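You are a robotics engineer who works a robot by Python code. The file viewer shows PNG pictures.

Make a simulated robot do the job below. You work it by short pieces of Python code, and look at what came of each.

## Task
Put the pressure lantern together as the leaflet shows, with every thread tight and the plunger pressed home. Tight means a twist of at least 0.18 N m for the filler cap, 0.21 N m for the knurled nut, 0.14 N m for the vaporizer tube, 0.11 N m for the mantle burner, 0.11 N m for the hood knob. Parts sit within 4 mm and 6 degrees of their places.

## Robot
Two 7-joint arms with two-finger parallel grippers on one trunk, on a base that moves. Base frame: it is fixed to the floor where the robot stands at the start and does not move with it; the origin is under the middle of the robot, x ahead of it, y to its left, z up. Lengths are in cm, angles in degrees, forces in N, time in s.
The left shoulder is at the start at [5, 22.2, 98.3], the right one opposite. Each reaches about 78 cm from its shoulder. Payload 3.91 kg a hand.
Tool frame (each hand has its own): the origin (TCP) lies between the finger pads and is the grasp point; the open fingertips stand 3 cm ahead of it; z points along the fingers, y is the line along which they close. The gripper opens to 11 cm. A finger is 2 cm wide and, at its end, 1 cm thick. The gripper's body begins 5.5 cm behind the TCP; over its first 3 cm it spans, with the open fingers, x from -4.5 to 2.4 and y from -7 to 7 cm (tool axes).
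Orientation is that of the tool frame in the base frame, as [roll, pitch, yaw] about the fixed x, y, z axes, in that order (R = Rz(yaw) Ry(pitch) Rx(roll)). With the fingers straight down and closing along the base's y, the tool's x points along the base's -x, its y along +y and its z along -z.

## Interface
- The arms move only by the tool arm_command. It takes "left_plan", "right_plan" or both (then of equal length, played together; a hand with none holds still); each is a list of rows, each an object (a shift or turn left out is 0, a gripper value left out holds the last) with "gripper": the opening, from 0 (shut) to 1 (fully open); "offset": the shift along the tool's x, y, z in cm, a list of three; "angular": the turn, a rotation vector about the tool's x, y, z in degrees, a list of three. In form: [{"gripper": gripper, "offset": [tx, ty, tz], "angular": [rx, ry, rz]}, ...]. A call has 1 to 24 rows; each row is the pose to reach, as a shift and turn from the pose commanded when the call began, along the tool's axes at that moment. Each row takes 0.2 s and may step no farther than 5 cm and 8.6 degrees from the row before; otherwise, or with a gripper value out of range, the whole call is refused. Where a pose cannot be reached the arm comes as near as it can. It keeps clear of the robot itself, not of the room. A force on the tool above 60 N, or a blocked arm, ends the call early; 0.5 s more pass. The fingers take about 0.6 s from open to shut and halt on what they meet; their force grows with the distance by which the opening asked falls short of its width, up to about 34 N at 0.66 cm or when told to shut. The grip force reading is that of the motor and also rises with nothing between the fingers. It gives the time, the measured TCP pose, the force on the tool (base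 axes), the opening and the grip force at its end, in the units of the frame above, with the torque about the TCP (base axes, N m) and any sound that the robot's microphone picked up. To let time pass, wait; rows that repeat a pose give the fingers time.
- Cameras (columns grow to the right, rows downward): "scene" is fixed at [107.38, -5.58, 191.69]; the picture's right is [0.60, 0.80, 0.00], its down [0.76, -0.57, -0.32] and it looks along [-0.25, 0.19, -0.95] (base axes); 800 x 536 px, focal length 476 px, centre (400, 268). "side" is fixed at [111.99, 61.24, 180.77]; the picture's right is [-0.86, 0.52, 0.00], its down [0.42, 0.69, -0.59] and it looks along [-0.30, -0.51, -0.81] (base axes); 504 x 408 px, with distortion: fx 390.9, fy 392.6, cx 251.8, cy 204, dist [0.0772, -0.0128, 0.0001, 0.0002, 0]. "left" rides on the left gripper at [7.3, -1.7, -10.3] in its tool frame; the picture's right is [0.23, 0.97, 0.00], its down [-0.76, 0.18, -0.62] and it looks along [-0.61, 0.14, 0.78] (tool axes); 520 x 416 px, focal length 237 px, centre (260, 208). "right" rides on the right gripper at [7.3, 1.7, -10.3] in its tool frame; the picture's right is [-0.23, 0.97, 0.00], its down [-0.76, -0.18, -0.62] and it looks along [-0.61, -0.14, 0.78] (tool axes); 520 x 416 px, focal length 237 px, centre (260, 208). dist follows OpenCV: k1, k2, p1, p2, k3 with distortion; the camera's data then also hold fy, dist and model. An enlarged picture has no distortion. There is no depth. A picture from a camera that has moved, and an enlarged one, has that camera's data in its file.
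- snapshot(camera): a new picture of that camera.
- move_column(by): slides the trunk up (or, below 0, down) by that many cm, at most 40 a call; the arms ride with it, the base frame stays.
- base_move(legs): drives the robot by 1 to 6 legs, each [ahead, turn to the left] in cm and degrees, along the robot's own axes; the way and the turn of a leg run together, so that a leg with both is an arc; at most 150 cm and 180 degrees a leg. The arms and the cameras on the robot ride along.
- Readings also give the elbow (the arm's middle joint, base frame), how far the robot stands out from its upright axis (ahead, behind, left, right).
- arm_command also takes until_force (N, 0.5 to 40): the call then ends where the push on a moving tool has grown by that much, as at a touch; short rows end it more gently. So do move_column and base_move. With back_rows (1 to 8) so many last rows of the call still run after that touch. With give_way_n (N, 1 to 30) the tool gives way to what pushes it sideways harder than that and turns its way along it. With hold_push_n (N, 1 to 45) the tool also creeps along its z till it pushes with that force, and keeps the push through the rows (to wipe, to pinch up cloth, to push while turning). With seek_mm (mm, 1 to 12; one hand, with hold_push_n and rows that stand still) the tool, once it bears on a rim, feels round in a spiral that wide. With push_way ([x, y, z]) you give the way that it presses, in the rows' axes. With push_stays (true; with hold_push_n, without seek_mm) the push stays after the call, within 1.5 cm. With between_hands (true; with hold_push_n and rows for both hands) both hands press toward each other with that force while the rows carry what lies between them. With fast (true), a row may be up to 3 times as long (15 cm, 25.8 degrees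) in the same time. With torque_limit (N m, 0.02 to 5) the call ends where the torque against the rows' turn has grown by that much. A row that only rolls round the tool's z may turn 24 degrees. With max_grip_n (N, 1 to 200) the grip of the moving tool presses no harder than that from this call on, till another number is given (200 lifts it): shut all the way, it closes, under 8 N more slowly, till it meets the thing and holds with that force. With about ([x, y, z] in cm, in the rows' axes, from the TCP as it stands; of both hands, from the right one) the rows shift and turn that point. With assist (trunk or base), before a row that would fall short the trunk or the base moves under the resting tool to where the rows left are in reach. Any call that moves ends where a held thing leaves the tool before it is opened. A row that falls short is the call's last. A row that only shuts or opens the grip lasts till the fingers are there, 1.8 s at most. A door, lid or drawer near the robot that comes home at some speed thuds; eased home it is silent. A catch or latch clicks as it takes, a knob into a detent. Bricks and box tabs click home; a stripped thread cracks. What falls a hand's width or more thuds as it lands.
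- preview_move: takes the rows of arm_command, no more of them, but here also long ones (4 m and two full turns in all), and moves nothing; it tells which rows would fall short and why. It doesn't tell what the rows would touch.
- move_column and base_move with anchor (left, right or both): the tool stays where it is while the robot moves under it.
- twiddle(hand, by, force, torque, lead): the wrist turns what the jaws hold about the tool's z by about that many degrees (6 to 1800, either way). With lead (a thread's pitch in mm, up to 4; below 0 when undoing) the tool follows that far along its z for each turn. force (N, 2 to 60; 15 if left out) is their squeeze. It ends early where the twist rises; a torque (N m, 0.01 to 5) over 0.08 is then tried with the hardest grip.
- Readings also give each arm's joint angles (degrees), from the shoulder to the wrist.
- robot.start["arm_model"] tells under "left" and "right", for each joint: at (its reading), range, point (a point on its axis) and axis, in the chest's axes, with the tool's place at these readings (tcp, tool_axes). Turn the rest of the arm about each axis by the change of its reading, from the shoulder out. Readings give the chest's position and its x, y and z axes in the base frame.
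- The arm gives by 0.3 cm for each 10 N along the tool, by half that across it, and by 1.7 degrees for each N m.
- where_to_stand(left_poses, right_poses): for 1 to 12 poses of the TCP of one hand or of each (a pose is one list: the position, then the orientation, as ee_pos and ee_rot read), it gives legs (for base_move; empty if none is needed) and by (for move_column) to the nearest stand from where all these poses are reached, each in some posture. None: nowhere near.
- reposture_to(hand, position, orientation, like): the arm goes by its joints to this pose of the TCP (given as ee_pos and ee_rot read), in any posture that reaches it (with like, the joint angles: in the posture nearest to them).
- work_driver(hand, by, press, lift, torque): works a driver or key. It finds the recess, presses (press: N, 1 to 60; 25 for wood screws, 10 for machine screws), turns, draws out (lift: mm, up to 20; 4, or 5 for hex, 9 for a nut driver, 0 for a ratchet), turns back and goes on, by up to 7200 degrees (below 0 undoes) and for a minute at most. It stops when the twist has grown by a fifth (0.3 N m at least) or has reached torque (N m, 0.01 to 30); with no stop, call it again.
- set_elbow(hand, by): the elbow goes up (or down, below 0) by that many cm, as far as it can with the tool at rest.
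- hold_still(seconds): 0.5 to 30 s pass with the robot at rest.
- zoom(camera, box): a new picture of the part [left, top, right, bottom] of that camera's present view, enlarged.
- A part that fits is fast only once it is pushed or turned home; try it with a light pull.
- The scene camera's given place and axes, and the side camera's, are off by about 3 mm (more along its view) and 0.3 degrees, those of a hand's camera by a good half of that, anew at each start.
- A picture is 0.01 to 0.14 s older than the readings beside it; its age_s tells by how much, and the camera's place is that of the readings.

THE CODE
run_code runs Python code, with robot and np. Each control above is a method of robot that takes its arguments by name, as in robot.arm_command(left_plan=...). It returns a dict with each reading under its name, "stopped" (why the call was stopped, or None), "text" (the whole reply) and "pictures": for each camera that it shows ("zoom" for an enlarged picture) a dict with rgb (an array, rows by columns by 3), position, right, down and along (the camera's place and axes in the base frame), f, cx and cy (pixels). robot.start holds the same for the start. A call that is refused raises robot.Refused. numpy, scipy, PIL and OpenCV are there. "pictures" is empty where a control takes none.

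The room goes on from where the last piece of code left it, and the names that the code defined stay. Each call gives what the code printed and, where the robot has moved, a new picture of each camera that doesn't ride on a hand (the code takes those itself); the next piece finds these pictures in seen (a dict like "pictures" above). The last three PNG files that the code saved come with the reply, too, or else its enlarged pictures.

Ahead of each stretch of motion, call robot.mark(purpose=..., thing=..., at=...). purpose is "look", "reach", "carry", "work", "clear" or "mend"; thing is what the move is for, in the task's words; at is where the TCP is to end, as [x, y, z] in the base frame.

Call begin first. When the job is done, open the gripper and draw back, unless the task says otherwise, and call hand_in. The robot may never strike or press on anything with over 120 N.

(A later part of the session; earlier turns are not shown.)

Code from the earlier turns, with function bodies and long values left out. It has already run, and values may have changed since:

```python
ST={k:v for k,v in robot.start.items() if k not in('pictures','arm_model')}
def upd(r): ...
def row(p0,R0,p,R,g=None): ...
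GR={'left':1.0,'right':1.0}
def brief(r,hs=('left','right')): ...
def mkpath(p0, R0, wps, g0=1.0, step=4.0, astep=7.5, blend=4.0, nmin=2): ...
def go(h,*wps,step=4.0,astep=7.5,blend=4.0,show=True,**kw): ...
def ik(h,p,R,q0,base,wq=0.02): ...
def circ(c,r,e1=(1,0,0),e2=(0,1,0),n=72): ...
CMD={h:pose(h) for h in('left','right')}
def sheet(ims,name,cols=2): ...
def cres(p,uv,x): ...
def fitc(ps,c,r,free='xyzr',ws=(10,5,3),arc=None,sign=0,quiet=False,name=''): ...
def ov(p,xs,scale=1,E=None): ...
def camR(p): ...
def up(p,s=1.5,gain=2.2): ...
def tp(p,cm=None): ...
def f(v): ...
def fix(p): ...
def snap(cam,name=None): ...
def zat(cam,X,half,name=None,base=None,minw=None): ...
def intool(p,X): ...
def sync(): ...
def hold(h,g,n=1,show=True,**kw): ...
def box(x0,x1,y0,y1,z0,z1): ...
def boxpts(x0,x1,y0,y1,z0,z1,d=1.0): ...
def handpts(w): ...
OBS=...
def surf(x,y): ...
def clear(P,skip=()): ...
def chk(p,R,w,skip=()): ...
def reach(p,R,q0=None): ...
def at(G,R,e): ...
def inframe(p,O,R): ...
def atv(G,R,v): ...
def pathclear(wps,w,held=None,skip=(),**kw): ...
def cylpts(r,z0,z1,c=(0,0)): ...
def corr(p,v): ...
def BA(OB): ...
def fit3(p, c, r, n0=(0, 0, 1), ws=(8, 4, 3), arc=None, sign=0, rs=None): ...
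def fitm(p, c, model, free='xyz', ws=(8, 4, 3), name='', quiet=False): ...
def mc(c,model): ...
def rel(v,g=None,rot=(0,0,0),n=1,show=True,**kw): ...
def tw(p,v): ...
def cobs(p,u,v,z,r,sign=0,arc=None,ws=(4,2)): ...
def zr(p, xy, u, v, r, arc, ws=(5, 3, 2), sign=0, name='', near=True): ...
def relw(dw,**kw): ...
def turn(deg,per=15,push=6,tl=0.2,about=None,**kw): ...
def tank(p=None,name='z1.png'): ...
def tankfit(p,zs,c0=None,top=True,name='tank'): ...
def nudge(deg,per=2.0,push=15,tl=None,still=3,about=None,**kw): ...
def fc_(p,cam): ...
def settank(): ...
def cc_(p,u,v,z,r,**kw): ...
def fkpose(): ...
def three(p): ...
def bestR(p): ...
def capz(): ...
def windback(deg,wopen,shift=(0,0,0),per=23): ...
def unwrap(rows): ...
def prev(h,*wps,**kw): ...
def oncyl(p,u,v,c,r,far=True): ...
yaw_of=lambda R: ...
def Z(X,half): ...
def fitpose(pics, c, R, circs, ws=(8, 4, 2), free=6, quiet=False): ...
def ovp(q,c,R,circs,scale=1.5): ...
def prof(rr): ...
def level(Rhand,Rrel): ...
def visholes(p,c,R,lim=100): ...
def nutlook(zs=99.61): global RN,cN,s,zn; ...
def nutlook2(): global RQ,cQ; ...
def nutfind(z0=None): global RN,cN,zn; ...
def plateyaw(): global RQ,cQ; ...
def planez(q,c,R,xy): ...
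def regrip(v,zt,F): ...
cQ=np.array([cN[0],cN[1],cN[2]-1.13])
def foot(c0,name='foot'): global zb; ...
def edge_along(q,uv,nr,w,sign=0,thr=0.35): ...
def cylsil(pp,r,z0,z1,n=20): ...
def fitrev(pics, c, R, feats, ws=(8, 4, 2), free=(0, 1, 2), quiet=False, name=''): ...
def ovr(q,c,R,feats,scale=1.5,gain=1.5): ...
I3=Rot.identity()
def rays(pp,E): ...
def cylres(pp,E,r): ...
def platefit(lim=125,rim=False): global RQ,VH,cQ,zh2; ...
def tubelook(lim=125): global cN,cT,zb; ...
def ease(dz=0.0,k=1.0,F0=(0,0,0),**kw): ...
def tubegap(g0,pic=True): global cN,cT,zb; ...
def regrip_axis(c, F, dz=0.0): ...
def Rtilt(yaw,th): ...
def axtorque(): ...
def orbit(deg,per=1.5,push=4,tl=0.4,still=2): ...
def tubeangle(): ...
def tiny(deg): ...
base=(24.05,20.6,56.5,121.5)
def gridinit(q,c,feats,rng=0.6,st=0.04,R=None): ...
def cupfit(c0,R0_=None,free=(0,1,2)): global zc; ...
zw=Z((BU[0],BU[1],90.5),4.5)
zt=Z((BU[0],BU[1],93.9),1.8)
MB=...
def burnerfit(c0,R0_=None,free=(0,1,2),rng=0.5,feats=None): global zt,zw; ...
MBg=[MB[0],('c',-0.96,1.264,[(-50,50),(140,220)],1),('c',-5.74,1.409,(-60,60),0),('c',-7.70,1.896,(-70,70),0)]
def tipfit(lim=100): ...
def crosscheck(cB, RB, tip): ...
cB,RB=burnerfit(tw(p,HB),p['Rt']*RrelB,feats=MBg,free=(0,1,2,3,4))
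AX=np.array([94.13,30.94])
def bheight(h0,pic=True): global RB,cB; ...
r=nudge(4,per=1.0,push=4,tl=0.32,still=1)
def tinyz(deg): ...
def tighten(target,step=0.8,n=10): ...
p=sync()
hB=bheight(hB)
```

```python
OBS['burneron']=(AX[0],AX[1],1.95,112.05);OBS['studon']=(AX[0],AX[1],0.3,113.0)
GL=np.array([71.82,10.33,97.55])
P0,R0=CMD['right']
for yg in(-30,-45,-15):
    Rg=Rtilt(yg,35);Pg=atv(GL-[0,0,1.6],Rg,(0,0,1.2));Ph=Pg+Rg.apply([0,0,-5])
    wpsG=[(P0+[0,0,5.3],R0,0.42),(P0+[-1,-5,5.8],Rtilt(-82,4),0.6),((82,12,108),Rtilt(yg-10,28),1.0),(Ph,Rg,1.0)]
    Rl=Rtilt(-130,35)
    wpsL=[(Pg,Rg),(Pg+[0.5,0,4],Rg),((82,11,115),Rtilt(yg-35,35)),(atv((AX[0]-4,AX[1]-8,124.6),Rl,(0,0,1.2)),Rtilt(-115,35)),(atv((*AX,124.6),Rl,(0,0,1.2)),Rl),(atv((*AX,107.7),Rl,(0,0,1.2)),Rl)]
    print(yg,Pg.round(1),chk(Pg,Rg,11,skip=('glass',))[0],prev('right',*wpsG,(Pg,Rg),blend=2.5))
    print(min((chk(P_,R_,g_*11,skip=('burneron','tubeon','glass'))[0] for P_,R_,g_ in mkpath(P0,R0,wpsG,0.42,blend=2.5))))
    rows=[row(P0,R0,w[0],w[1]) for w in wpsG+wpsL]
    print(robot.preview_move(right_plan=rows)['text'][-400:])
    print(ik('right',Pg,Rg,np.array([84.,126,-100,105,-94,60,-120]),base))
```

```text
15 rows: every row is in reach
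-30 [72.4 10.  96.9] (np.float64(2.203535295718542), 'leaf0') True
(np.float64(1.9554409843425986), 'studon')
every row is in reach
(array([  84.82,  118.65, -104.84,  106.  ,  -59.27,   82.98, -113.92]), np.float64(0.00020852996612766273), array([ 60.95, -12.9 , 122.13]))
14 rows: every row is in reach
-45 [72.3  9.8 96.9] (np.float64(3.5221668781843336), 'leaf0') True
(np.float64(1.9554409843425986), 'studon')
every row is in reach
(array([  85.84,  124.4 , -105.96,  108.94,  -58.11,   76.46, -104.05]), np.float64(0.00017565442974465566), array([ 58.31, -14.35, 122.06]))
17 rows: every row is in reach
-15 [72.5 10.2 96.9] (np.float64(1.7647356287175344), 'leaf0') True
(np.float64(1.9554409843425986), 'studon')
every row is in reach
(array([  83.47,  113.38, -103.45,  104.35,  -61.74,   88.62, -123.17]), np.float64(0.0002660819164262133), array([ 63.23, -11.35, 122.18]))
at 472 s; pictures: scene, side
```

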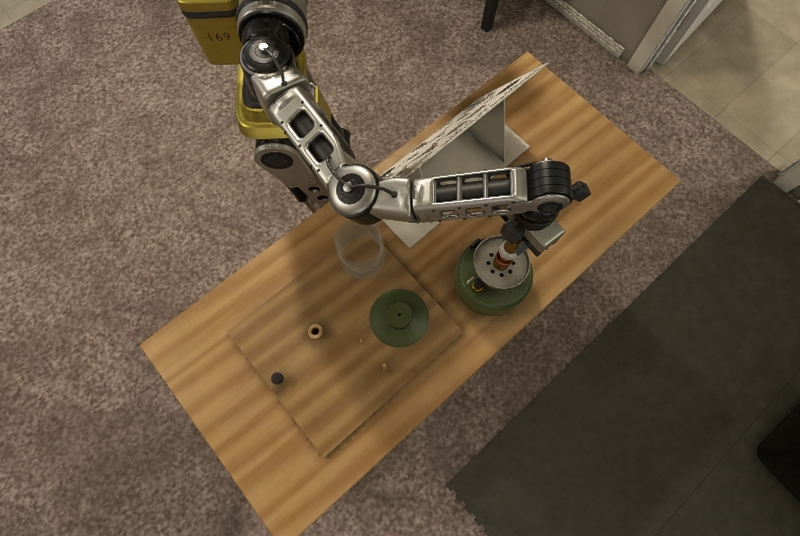

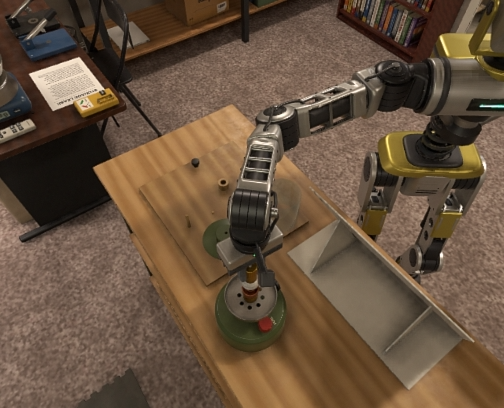

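```python
yg=-48
Rg=Rtilt(yg,35);Pg=atv(GL-[0,0,1.6],Rg,(0,0,1.2));Ph=Pg+Rg.apply([0,0,-5])
robot.mark(purpose='clear',thing='mantle burner',at=[float(v) for v in P0+[0,0,5.3]])
r=upd(robot.arm_command(right_plan=[{'offset':[0,0,-0.2],'gripper':0.42}]));GR['right']=0.42
p=sync();P0,R0=CMD['right']
wpsG=[(P0+[0,0,5.3],R0,0.45),(P0+[-1,-5,5.6],Rtilt(-84,4),0.6),((81,8,107.5),Rtilt(yg-8,29),1.0),(Ph,Rg,1.0)]
print(min((chk(P_,R_,g_*11,skip=('burneron','tubeon'))[0] for P_,R_,g_ in mkpath(P0,R0,wpsG,0.42,blend=2.5))))
if prev('right',*wpsG,blend=2.5):
    robot.mark(purpose='reach',thing='glass globe',at=[float(v) for v in Pg])
    go('right',*wpsG,blend=2.5)
    print(ST['right_elbow'])
    p=sync()
    zg=Z(GL,6.2)
    sheet([up(p,1.5,1.5),up(zg,1.5,1.5)],'s.png')
```

```text
(np.float64(0.7930685454179639), 'glass')
13 rows: every row is in reach
t=475.8 stop=None
 right p=[74.04, 7.99, 101.16] r=[179.8, -34.8, 132.1] F=[0.8, -0.3, -0.7] T=[-0.01, -0.01, 0.0] w=11.0 gf=0.0 q=[86.5, 126.4, -99.4, 106.3, -56.6, 83.3, -102.0]
 right joints allow a turn about the tool's z of: [360.0, -80.0] | stops so far: 1
[57.57, -15.04, 122.77]
at 476 s; pictures: scene, side, s.png
```

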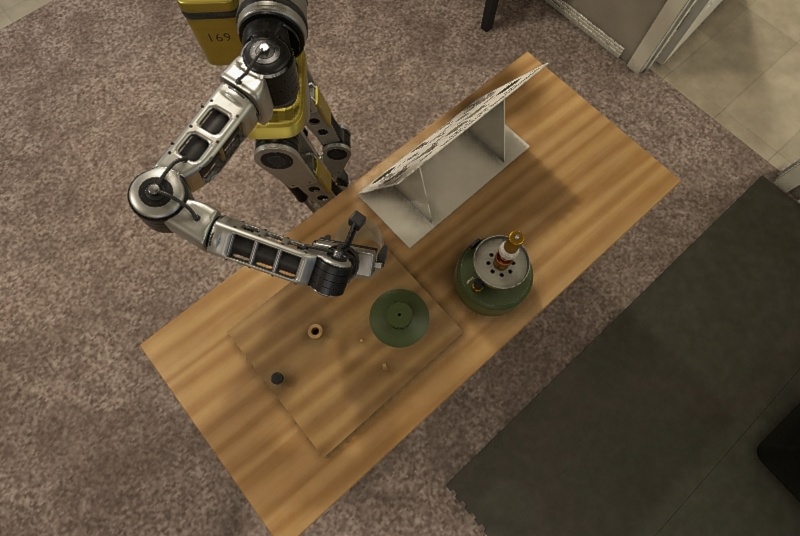

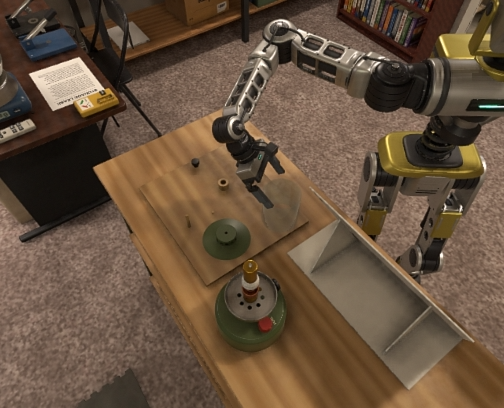

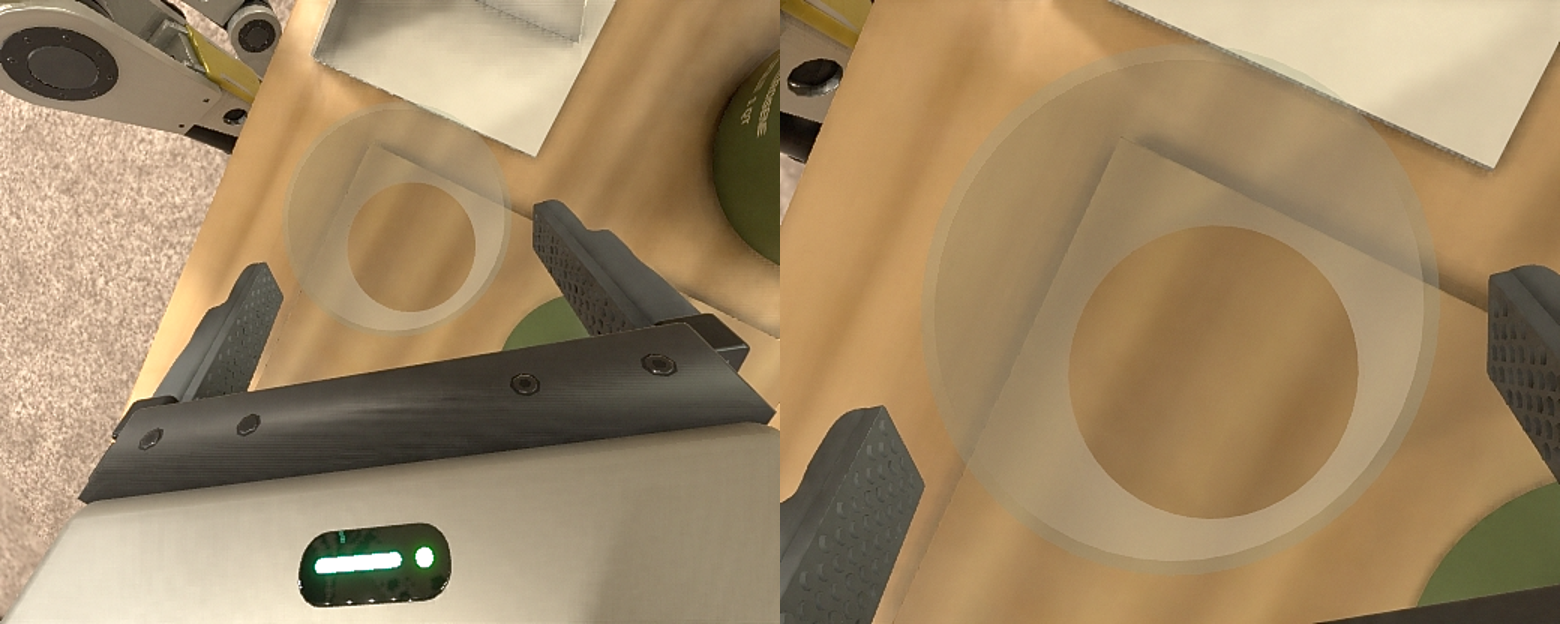

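```python
gi=fitc(zg,(GL[0],GL[1],85.9),5.0,free='xyr',name='bottom inner',ws=(12,6,3))
gt=fitc(zg,(gi[0],gi[1],97.55),gi[3],free='xyz',name='top inner',ws=(8,4,2))
go_=fitc(zg,gt[:3],gi[3]+0.28,free='xyr',name='top outer',ws=(4,3,2))
ov(zg,[gi,gt,go_],1.5).save('o.png')
print(intool(p,gt),intool(p,gt[:3]-[0,0,1.6]),intool(p,gt[:3]-[0,0,3.5]))
```

```text
bottom inner x 71.795 y 10.245 z 85.900 r 4.967 n [90] med 0.005
top inner x 71.801 y 10.270 z 97.357 r 4.967 n [77] med 0.004
top outer x 71.801 y 10.268 z 97.357 r 5.263 n [90] med 0.004
[ 0.61 -0.08  4.97] [-0.3  -0.08  6.28] [-1.38 -0.08  7.84]
at 476 s; pictures: o.png
```

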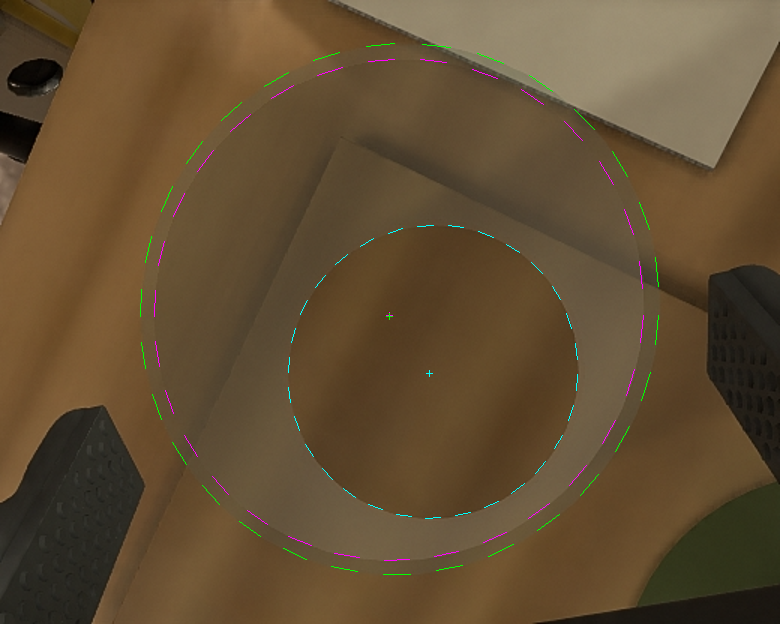

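```python
MG=[('c',0,5.263,None,0),('c',0,4.967,None,0),('c',-11.46,4.967,None,0)]
def glassfit(c0,R0_=None,free=(0,1,2),feats=None):
    global zg
    zg=Z(c0,6.3)
    c_=gridinit(zg,c0,feats or MG,rng=0.5,st=0.05,R=R0_)
    return fitrev(zg,c_,R0_ or I3,feats or MG,ws=(4,3,2),free=free,name='glass')
P0,R0=CMD['right']
r=go('right',(P0+R0.apply([-0.1,-0.03,1.5]),R0),step=0.75,until_force=2)
p=sync();cG,RG=glassfit(gt[:3])
v=intool(p,cG-[0,0,1.6]);print(v)
if not r['stopped'] and abs(v[1])<0.35:
    P0,R0=CMD['right']
    r=go('right',(P0+R0.apply([v[0]*0.3,v[1],0.4]),R0),(P0+R0.apply([v[0],v[1],v[2]-1.2]),R0),step=0.45,blend=0.1,until_force=2.5)
    p=sync();cG,RG=glassfit(cG)
    v=intool(p,cG-[0,0,1.6]);print(v)
sheet([up(p,1.5,1.5),ovr(zg,cG,RG,MG)],'s.png')
```

```text
t=477.1 stop=None
 right p=[73.66, 8.43, 99.8] r=[-180.0, -34.8, 131.9] F=[-0.2, -0.9, -0.4] T=[0.01, 0.04, -0.02] w=11.0 gf=0.1 q=[88.4, 126.0, -102.8, 107.2, -58.2, 81.3, -101.6]
 right joints allow a turn about the tool's z of: [360.0, -80.0] | stops so far: 1
glass [71.735, 10.261, 97.476] tilt [0. 0.] tool [0.83, -0.13, 3.467] res [(71, 0.0), (60, 0.0), (71, 0.0)]
[-0.09 -0.13  4.78]
t=479.6 stop=None
 right p=[72.08, 9.69, 96.78] r=[-179.9, -34.8, 131.9] F=[-0.5, 0.8, -0.1] T=[0.02, 0.01, -0.03] w=11.0 gf=0.1 q=[88.2, 125.1, -109.1, 110.1, -59.9, 74.0, -101.6]
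 right joints allow a turn about the tool's z of: [360.0, -70.0] | stops so far: 1
glass [71.811, 10.326, 97.539] tilt [0. 0.] tool [1.008, 0.066, -0.509] res [(48, -0.023), (37, -0.007), (71, 0.026)]
[0.09 0.06 0.8 ]
at 480 s; pictures: scene, side, s.png
```

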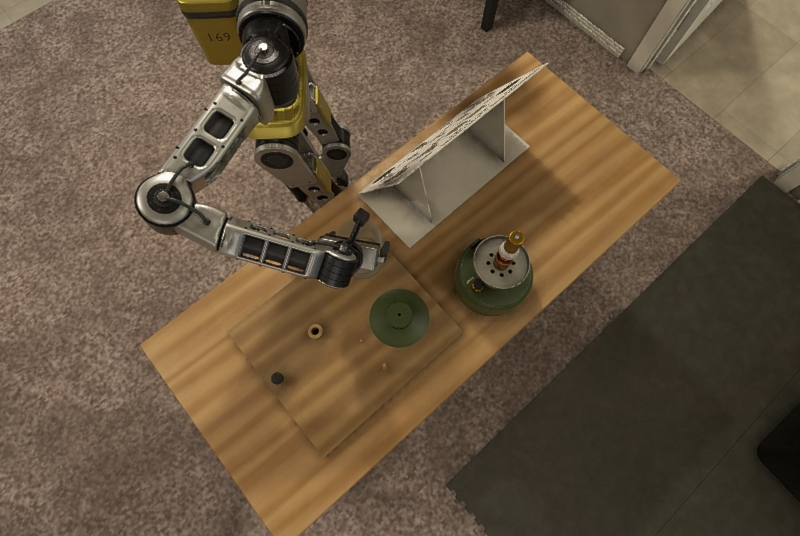

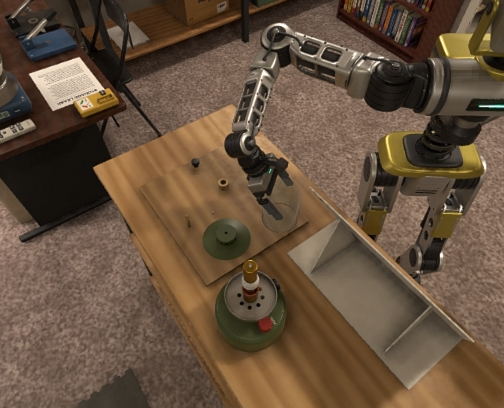

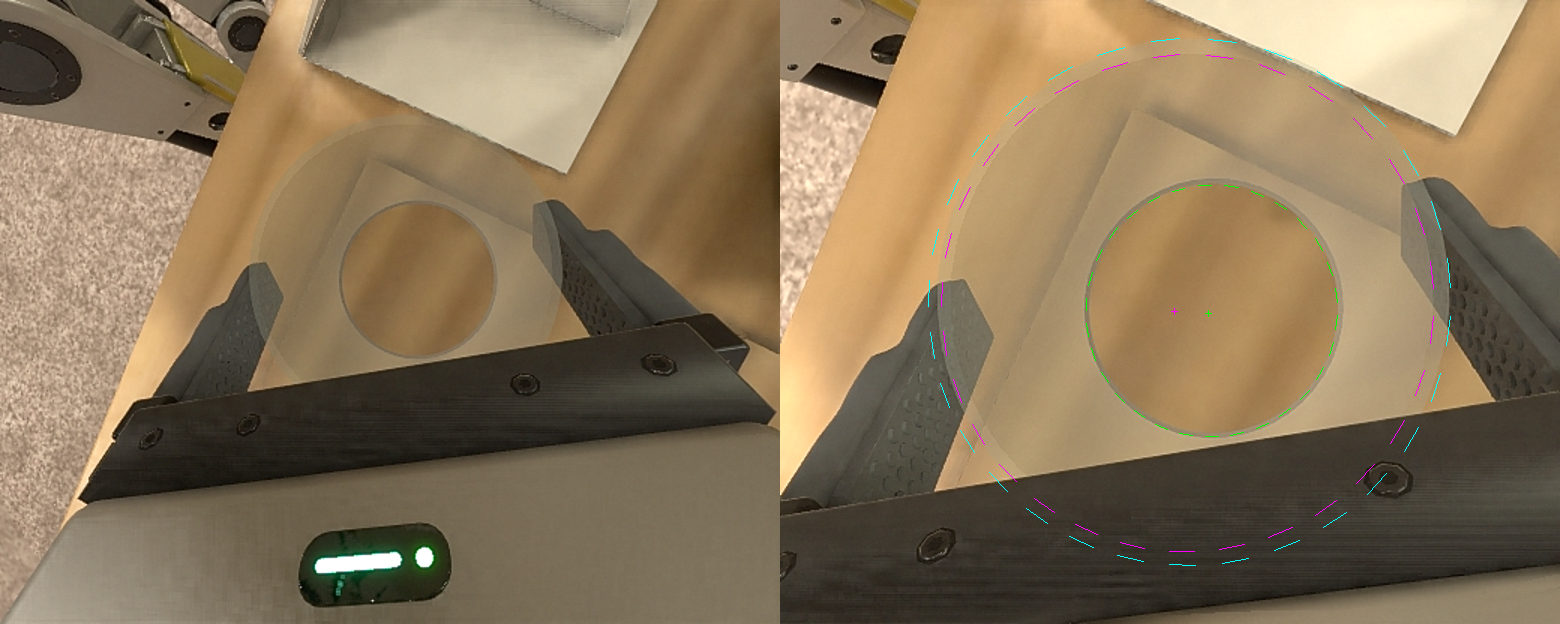

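```python
r=upd(robot.arm_command(right_plan=[{'offset':[0,0.03,0],'gripper':0.0}],max_grip_n=16));GR['right']=0.0;brief(r,('right',))
p=sync()
def arcs_far(q,c,half=115):
    # arc (camera-relative angles) centred on the side that the palm doesn't hide
    f=q['Rt'].apply([1,0,0]);a0=np.degrees(np.arctan2(q['position'][1]-c[1],q['position'][0]-c[0]));a=np.degrees(np.arctan2(f[1],f[0]))-a0
    return (a-half,a+half)
def glassfit2(c0,R0_=None,free=(0,1,2)):
    global zg,MG2
    zg=Z(c0,6.3);A=arcs_far(p,c0,105)
    MG2=[('c',0,5.263,A,0),('c',0,4.967,A,0),('c',-11.46,4.967,None,0)]
    c_=gridinit(zg,c0,MG2,rng=0.3,st=0.04,R=R0_)
    return fitrev(zg,c_,R0_ or I3,MG2,ws=(3,2,2),free=free,name='glass')
cG,RG=glassfit2(np.array([cG[0],cG[1],97.36]))
HG=intool(p,cG);RrelG=p['Rt'].inv();im0=ovr(zg,cG,RG,MG)
robot.mark(purpose='carry',thing='glass globe',at=[93.7,30.5,108.6])
P0,R0=CMD['right']
go('right',(P0+[0.1,-0.1,2.0],R0),step=1.0)
p=sync()
cG,RG=glassfit2(tw(p,HG),p['Rt']*RrelG,free=(0,1,2,3,4))
sheet([im0,ovr(zg,cG,RG,MG)],'s.png')
```

```text
t=480.2 stop=None
 right p=[72.12, 9.7, 96.81] r=[180.0, -35.0, 132.0] F=[-1.4, 0.8, 0.2] T=[-0.02, -0.12, -0.01] w=10.55 gf=13.8 q=[88.2, 125.0, -109.2, 109.9, -59.7, 74.1, -101.8]
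 right joints allow a turn about the tool's z of: [360.0, -70.0] | stops so far: 1
glass [71.66, 10.207, 97.448] tilt [0. 0.] tool [0.941, 0.015, -0.202] res [(42, -0.001), (37, -0.002), (71, 0.0)]
t=481.6 stop=None
 right p=[72.37, 9.55, 98.85] r=[180.0, -35.1, 132.0] F=[0.2, 0.1, -3.6] T=[-0.05, 0.0, 0.01] w=10.55 gf=14.1 q=[87.3, 126.2, -104.6, 110.6, -58.5, 77.4, -100.3]
 right joints allow a turn about the tool's z of: [360.0, -80.0] | stops so far: 1
glass [71.966, 10.008, 99.406] tilt [ 0.26 -0.13] tool [0.937, 0.019, -0.223] res [(42, 0.0), (39, 0.0), (71, -0.0)]
at 482 s; pictures: scene, side, s.png
```

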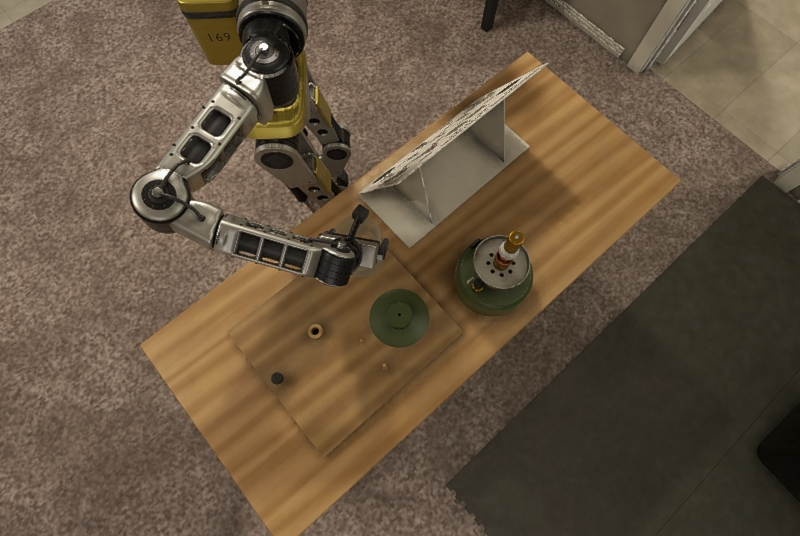

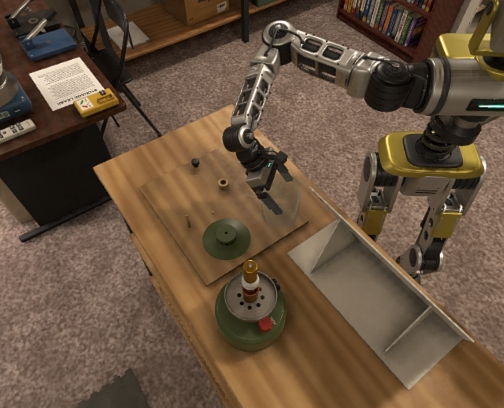

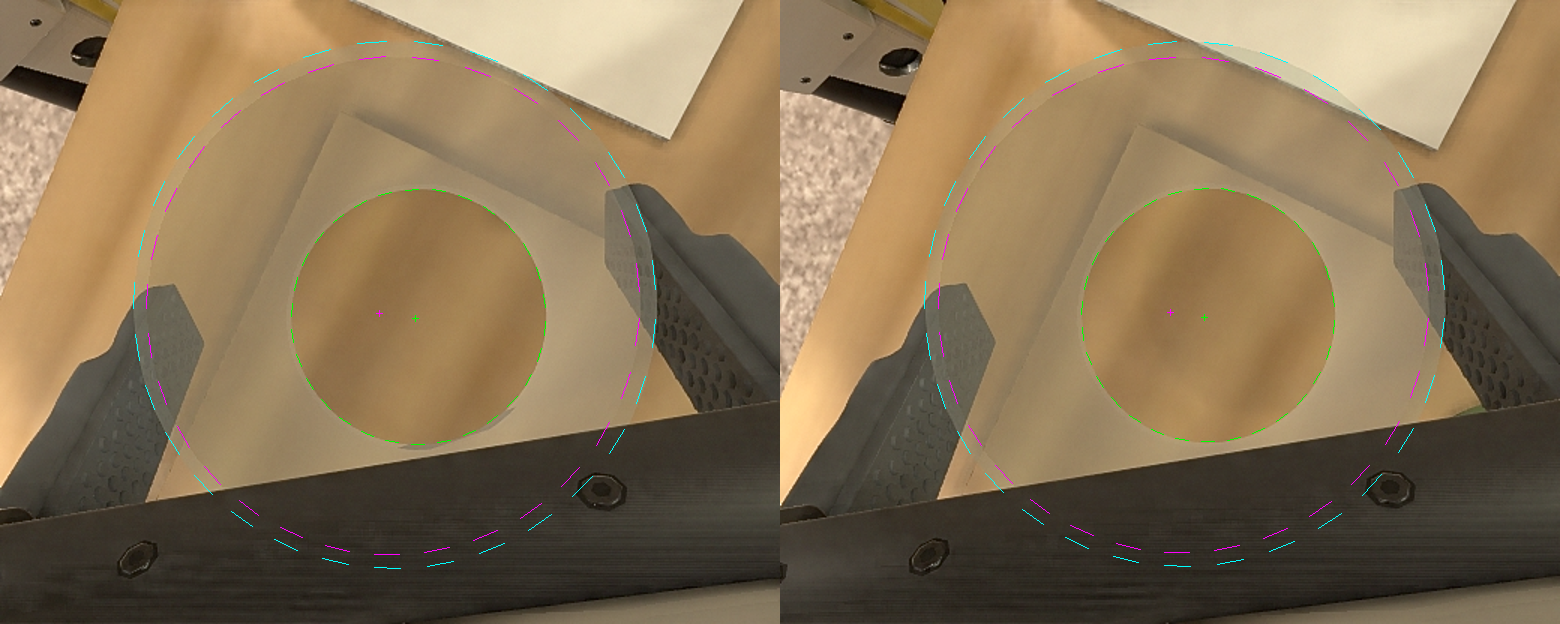

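```python
HG=intool(p,cG);RrelG=p['Rt'].inv()*RG
HGb=HG+RrelG.apply([0,0,-11.46])
def LV(yaw): return level(Rtilt(yaw,35),RrelG)
Rl=LV(-125)
P0,R0=CMD['right']
del OBS['glass']
wpsL=[(atv((74,9,91),LV(-50),HGb),LV(-50)),(atv((83,11,106),LV(-78),HGb),LV(-78)),(atv((AX[0]-3.5,AX[1]-8.5,115),LV(-108),HGb),LV(-108)),(atv((*AX,115.3),LV(-122),HGb),LV(-122)),(atv((*AX,108),Rl,HGb),Rl),(atv((*AX,100.0),Rl,HGb),Rl)]
heldG=HG+RrelG.apply(cylpts(5.27,-11.46,0))
for P_,R_,g_ in mkpath(P0,R0,wpsL,0,step=3.2,blend=2.5):
    f,b=handpts(10.55);print(P_.round(1),clear(P_+R_.apply(heldG)),clear(P_+R_.apply(np.vstack([f,b]))))
print(prev('right',*wpsL,step=3.2,blend=2.5))
```

```text
[ 73.2   9.1 100. ] (np.float64(4.054643179698807), 'leaf0') (np.float64(5.086429640306067), 'leaf0')
[ 74.9   8.6 102.6] (np.float64(4.017075668666738), 'hood') (np.float64(6.763613283700595), 'leaf0')
[ 76.5   8.9 105.3] (np.float64(4.799963637097066), 'leaf0') (np.float64(8.131921378862359), 'leaf0')
[ 78.    9.3 108. ] (np.float64(5.124100510405964), 'leaf0') (np.float64(9.68169978748719), 'leaf0')
[ 79.6   9.6 110.7] (np.float64(5.690860595966853), 'leaf0') (np.float64(9.133418029560179), 'leaf0')
[ 81.2  10.  113.4] (np.float64(6.40622260886924), 'leaf0') (np.float64(8.662861941240449), 'leaf0')
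[ 82.8  10.5 116.1] (np.float64(7.122703733133621), 'leaf0') (np.float64(8.61291597084623), 'leaf0')
[ 84.2  12.1 118.1] (np.float64(7.3480169553123265), 'leaf0') (np.float64(8.549225688244304), 'leaf0')
[ 85.7  14.4 119.9] (np.float64(7.649584890686352), 'leaf0') (np.float64(9.170432662392134), 'leaf0')
[ 87.1  16.6 121.6] (np.float64(8.205828264251847), 'burneron') (np.float64(10.393809128485378), 'leaf0')
[ 88.5  18.8 123.4] (np.float64(5.583670812591207), 'burneron') (np.float64(12.51440474788679), 'leaf0')
[ 89.9  21.1 125. ] (np.float64(3.663577097792742), 'burneron') (np.float64(13.095137488778919), 'burneron')
[ 91.2  23.7 125.8] (np.float64(2.6323580926862795), 'studon') (np.float64(12.612991763890797), 'burneron')
[ 92.3  26.7 125.9] (np.float64(2.374897397871307), 'studon') (np.float64(11.53200603714506), 'studon')
[ 93.4  29.4 125.7] (np.float64(3.677904735434508), 'burneron') (np.float64(10.848875964599307), 'studon')
[ 93.8  30.4 123.7] (np.float64(3.44468457665636), 'burneron') (np.float64(9.152893863960571), 'studon')
[ 93.8  30.4 120.6] (np.float64(3.3197294861159374), 'burneron') (np.float64(6.400804891744073), 'burneron')
[ 93.7  30.4 117.4] (np.float64(3.319392536280426), 'burneron') (np.float64(4.051308265480844), 'burneron')
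[ 93.7  30.4 114.2] (np.float64(3.319999999999994), 'burneron') (np.float64(3.3204912641898225), 'burneron')
[ 93.7  30.4 111.8] (np.float64(2.408323100200505), 'plate') (np.float64(3.310694888219305), 'burneron')
[ 93.7  30.4 110.7] (np.float64(1.2999999999999972), 'plate') (np.float64(3.3094951696053254), 'burneron')
21 rows: every row is in reach
True
at 482 s; pictures: scene, side
```

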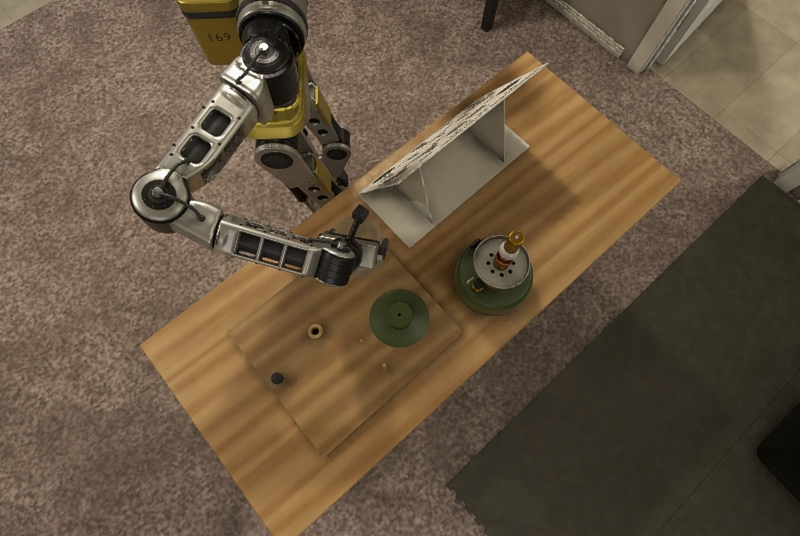

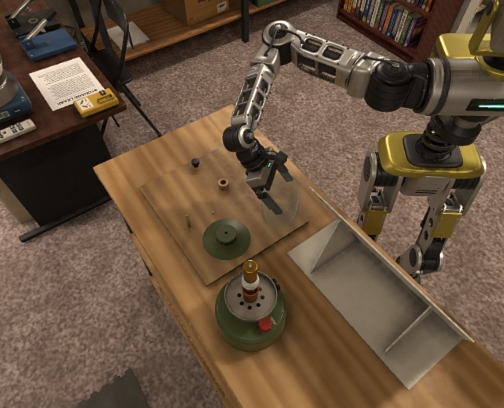

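```python
r=go('right',*wpsL[:4],step=3.2,blend=2.5,max_grip_n=18)
print(ST['right_elbow'])
p=snap('right')
cG,RG=glassfit2(tw(p,HG),p['Rt']*RrelG,free=(0,1,2,3,4))
bot=cG+RG.apply([0,0,-11.46]);print(bot)
im0=ovr(zg,cG,RG,MG)
if not r['stopped'] and np.hypot(*(bot[:2]-AX))<1.0:
    r=go('right',*wpsL[4:],step=2.5,blend=2.5)
    print(ST['right_elbow'])
p=sync()
cG,RG=glassfit2(tw(p,HG),p['Rt']*RrelG,free=(0,1,2,3,4))
zq=Z((*AX,99),7)
sheet([im0,ovr(zg,cG,RG,MG),up(zq,1.5,1.4)],'s.png')
```

```text
t=485.5 stop=None
 right p=[93.82, 30.53, 125.95] r=[179.7, -34.8, 58.0] F=[-0.2, 0.2, -2.8] T=[-0.04, 0.03, -0.03] w=10.55 gf=16.8 q=[81.5, 73.5, -37.7, 79.6, -102.2, 97.7, -1.6]
 right joints allow a turn about the tool's z of: [170.0, -170.0] | stops so far: 1
[74.1, 4.72, 122.44]
glass [94.15, 30.972, 126.693] tilt [-0.05  0.01] tool [0.93, 0.021, -0.22] res [(42, 0.001), (40, -0.0), (71, -0.001)]
[ 94.16  30.97 115.23]
t=487.4 stop=None
 right p=[93.87, 30.5, 110.71] r=[179.6, -34.9, 55.3] F=[0.0, 0.3, -2.7] T=[0.0, 0.0, 0.0] w=10.55 gf=16.0 q=[54.9, 88.3, -46.5, 92.8, -94.1, 63.8, 5.5]
 right joints allow a turn about the tool's z of: [160.0, -170.0] | stops so far: 1
[71.45, -1.95, 122.05]
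glass [94.251, 30.963, 111.257] tilt [-0.12  0.04] tool [0.93, 0.021, -0.226] res [(41, -0.001), (40, -0.001), (71, 0.001)]
at 487 s; pictures: scene, side, s.png
```

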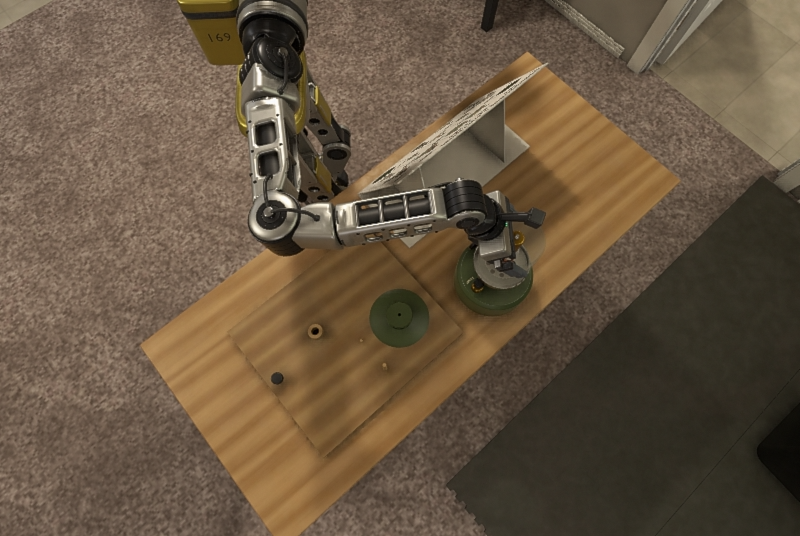

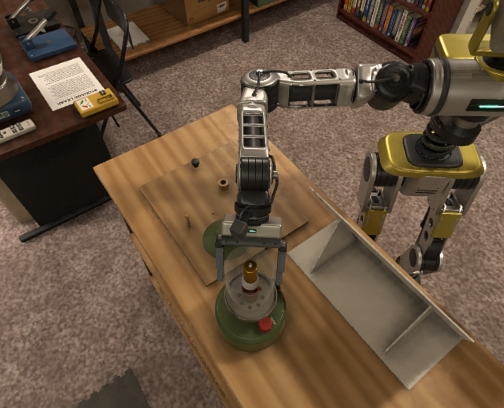

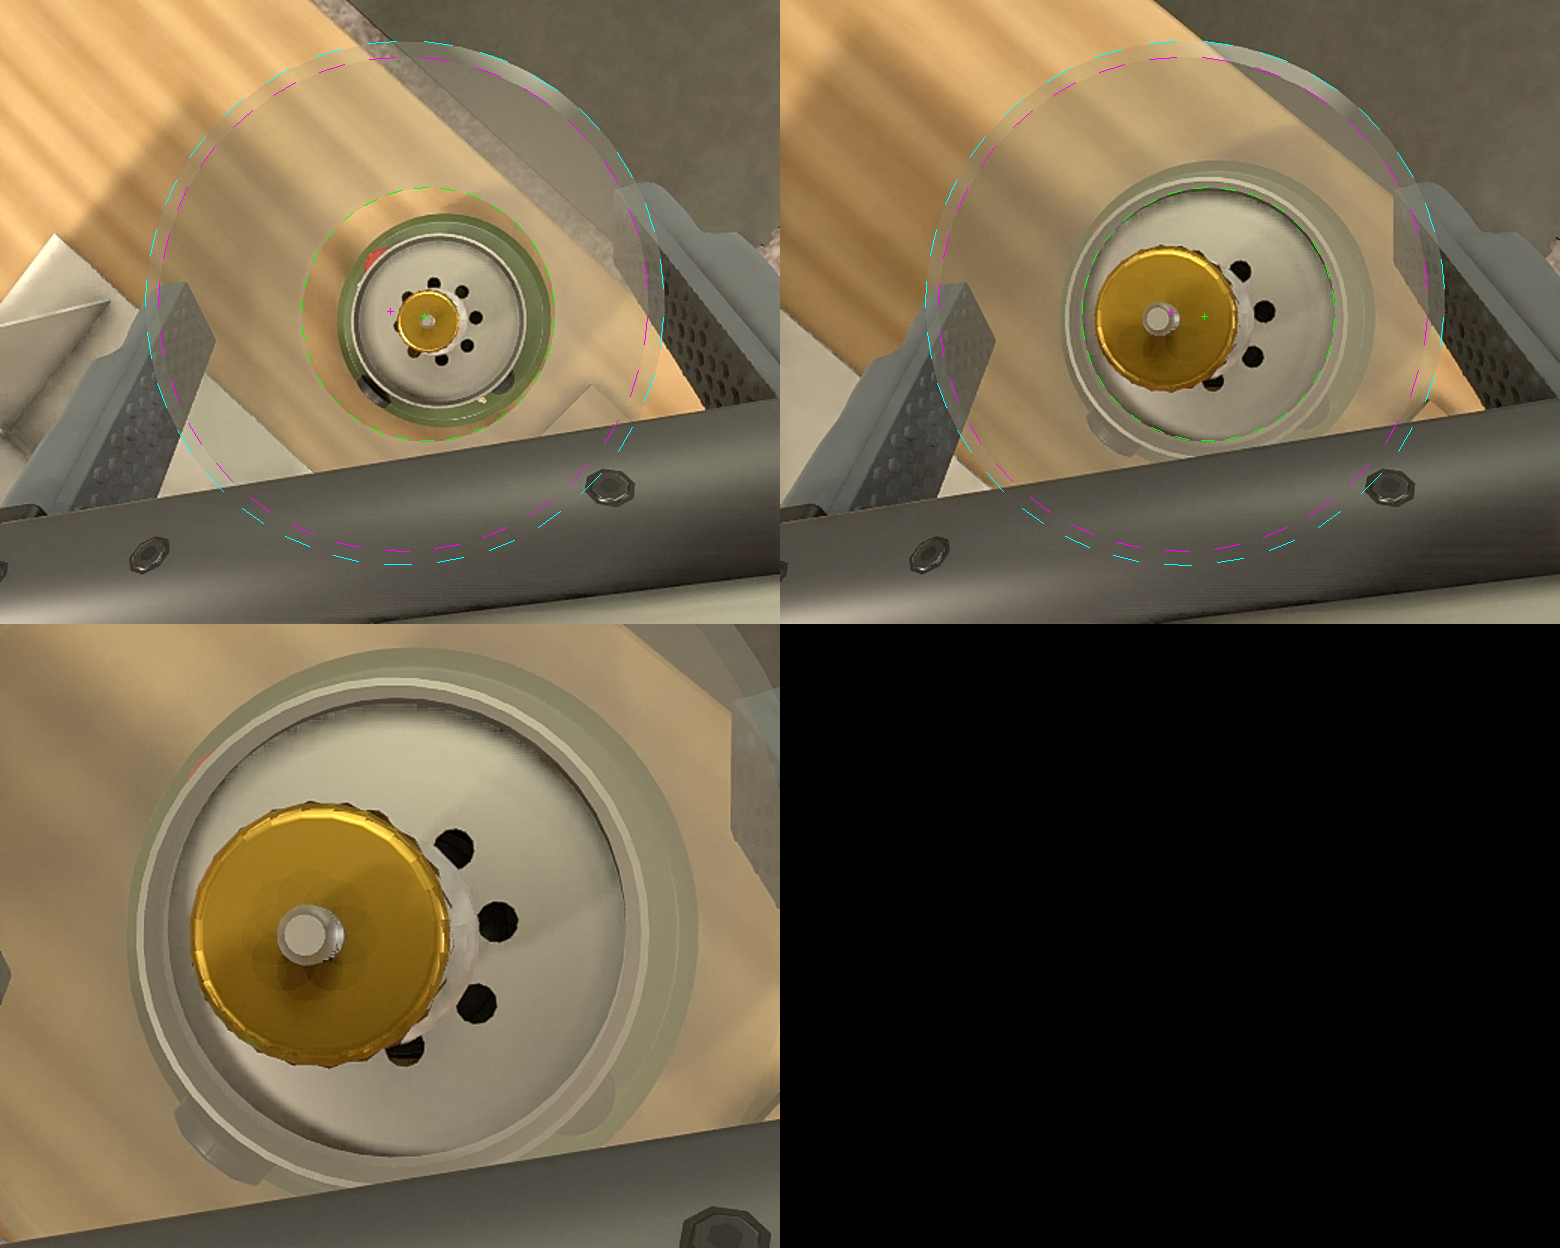

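```python
def rimfit():
    global zq
    zq=Z((*AX,99),7);A=arcs_far(p,AX,135)
    M=[('c',0,5.70,A,1),('c',0,5.90,A,-1)]
    c_=gridinit(zq,(*AX,98.76),M,rng=0.5,st=0.04)
    c,_=fitrev(zq,c_,I3,M,ws=(4,3,2),free=(0,1,2),name='rim')
    b=cG+RG.apply([0,0,-11.46])
    b,_=fitrev(zq,b,I3,[('c',0,4.967,None,-1)],ws=(4,3,2),free=(0,1),name='glass bottom')
    s_=fitc(zq,(c[0]+.065,c[1]-.045,c[2]-1.08+15.26),0.202,free='xy',ws=(10,5,3),name='stud')
    print('rim-bottom',c-b,'stud-top',s_[:3]-cG)
    ov(zq,[[*c,5.7],[*c,5.9],[*b,4.967],s_],1.5).save('o.png');return c,b,s_
cR,bot,s_=rimfit()
```

```text
rim [94.006, 30.986, 98.464] tilt [0. 0.] tool [-6.497, -0.248, 10.189] res [(54, 0.014), (54, -0.011)]
glass bottom [94.108, 30.805, 99.797] tilt [0. 0.] tool [-5.808, -0.055, 9.046] res [(62, -0.002)]
stud x 94.101 y 30.918 z 112.644 r 0.202 n [90] med 0.001
rim-bottom [-0.1   0.18 -1.33] stud-top [-0.15 -0.04  1.39]
at 487 s; pictures: o.png
```

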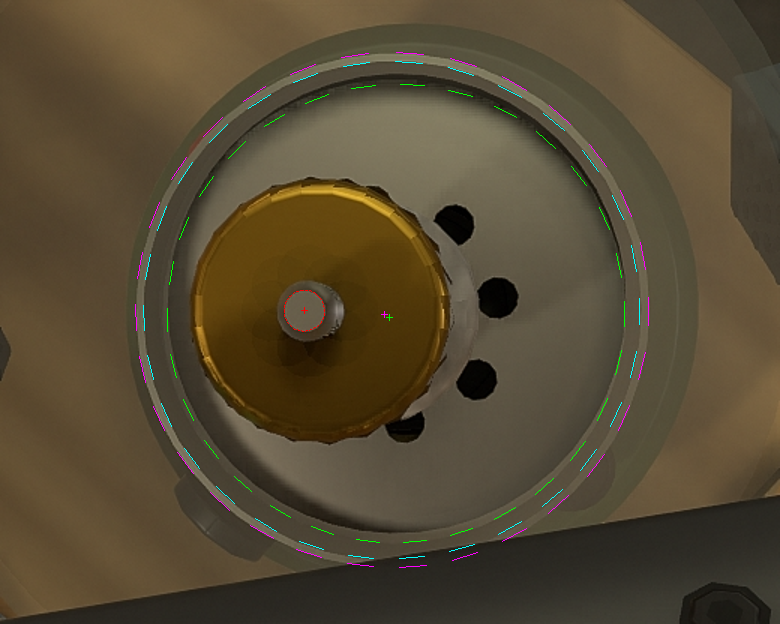

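```python
P0,R0=CMD['right']
r=go('right',(P0+[-0.09,0,-0.5],R0),(P0+[-0.09,0,-1.6],R0),step=0.4,blend=0.1,until_force=2.5)
p=sync()
cG,RG=glassfit2(tw(p,HG),p['Rt']*RrelG,free=(0,1,2,3,4))
def studfit():
    global zt
    zt=Z((*AX,112.6),1.7)
    M=[('c',0,0.202,None,0),('c',-0.96,1.264,None,1)]
    c_=gridinit(zt,(*AX,112.9),M[:1],rng=0.5,st=0.02)
    c,_=fitrev(zt,c_,I3,M,ws=(5,3,2),free=(0,1,2),name='stud');return c
cS=studfit();bot=cG+RG.apply([0,0,-11.46]);print('stud-glass bottom',cS-bot)
if not r['stopped']:
    P0,R0=CMD['right'];dxy=np.r_[np.clip((cS-bot)[:2]+[-0.02,0.015],-0.3,0.3),0]
    r=go('right',(P0+dxy+[0,0,-0.15],R0),(P0+dxy+[0,0,-1.0],R0),step=0.12,blend=0.02,until_force=3.5)
    p=sync()
    cG,RG=glassfit2(tw(p,HG),p['Rt']*RrelG,free=(0,1,2,3,4))
    cS=studfit();bot=cG+RG.apply([0,0,-11.46]);print('stud-glass bottom',cS-bot)
zs1=zat('side',(*AX,103),8);zs2=zat('scene',(*AX,103),8)
sheet([ovr(zg,cG,RG,MG),up(zs1,1.5,1.3),up(zs2,1,1.3)],'s.png')
```

```text
t=489.0 stop=None
 right p=[93.5, 30.52, 109.22] r=[179.6, -34.9, 55.3] F=[0.6, 0.6, -2.5] T=[0.0, 0.01, -0.01] w=10.55 gf=16.9 q=[53.1, 89.2, -47.9, 93.9, -94.1, 60.5, 6.3]
 right joints allow a turn about the tool's z of: [160.0, -180.0] | stops so far: 1
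glass [94.026, 30.995, 109.894] tilt [-0.26  0.23] tool [0.936, 0.019, -0.213] res [(42, 0.001), (39, -0.001), (69, 0.0)]
stud [94.165, 30.965, 112.795] tilt [0. 0.] tool [2.644, 0.174, -2.557] res [(71, 0.0), (43, 0.001)]
stud-glass bottom [ 0.09  0.02 14.36]
t=491.2 stop=stopped in row 8 (right hand): the force on the tool changed by as much as was asked; the commanded pose now lies on the row's line, as far along as the tool got
 right p=[93.68, 30.47, 108.63] r=[179.8, -35.0, 55.3] F=[-0.7, 0.1, -1.2] T=[0.0, 0.04, -0.01] w=10.55 gf=17.5 q=[52.4, 89.1, -48.3, 93.7, -94.1, 59.5, 6.1]
 right joints allow a turn about the tool's z of: [160.0, -180.0] | stops so far: 1 | stopped in row 8 (right hand): the force on the tool changed by as much as was asked; the commanded pose now lies on the row's line, as far along as the tool got
glass [94.046, 30.972, 109.389] tilt [-0.13  0.1 ] tool [0.935, 0.02, -0.215] res [(42, 0.0), (40, -0.0), (69, 0.0)]
stud [94.079, 30.908, 112.923] tilt [0. 0.] tool [2.935, 0.104, -3.129] res [(71, -0.0), (43, -0.001)]
stud-glass bottom [ 0.01 -0.04 14.99]
at 491 s; pictures: scene, side, s.png
```

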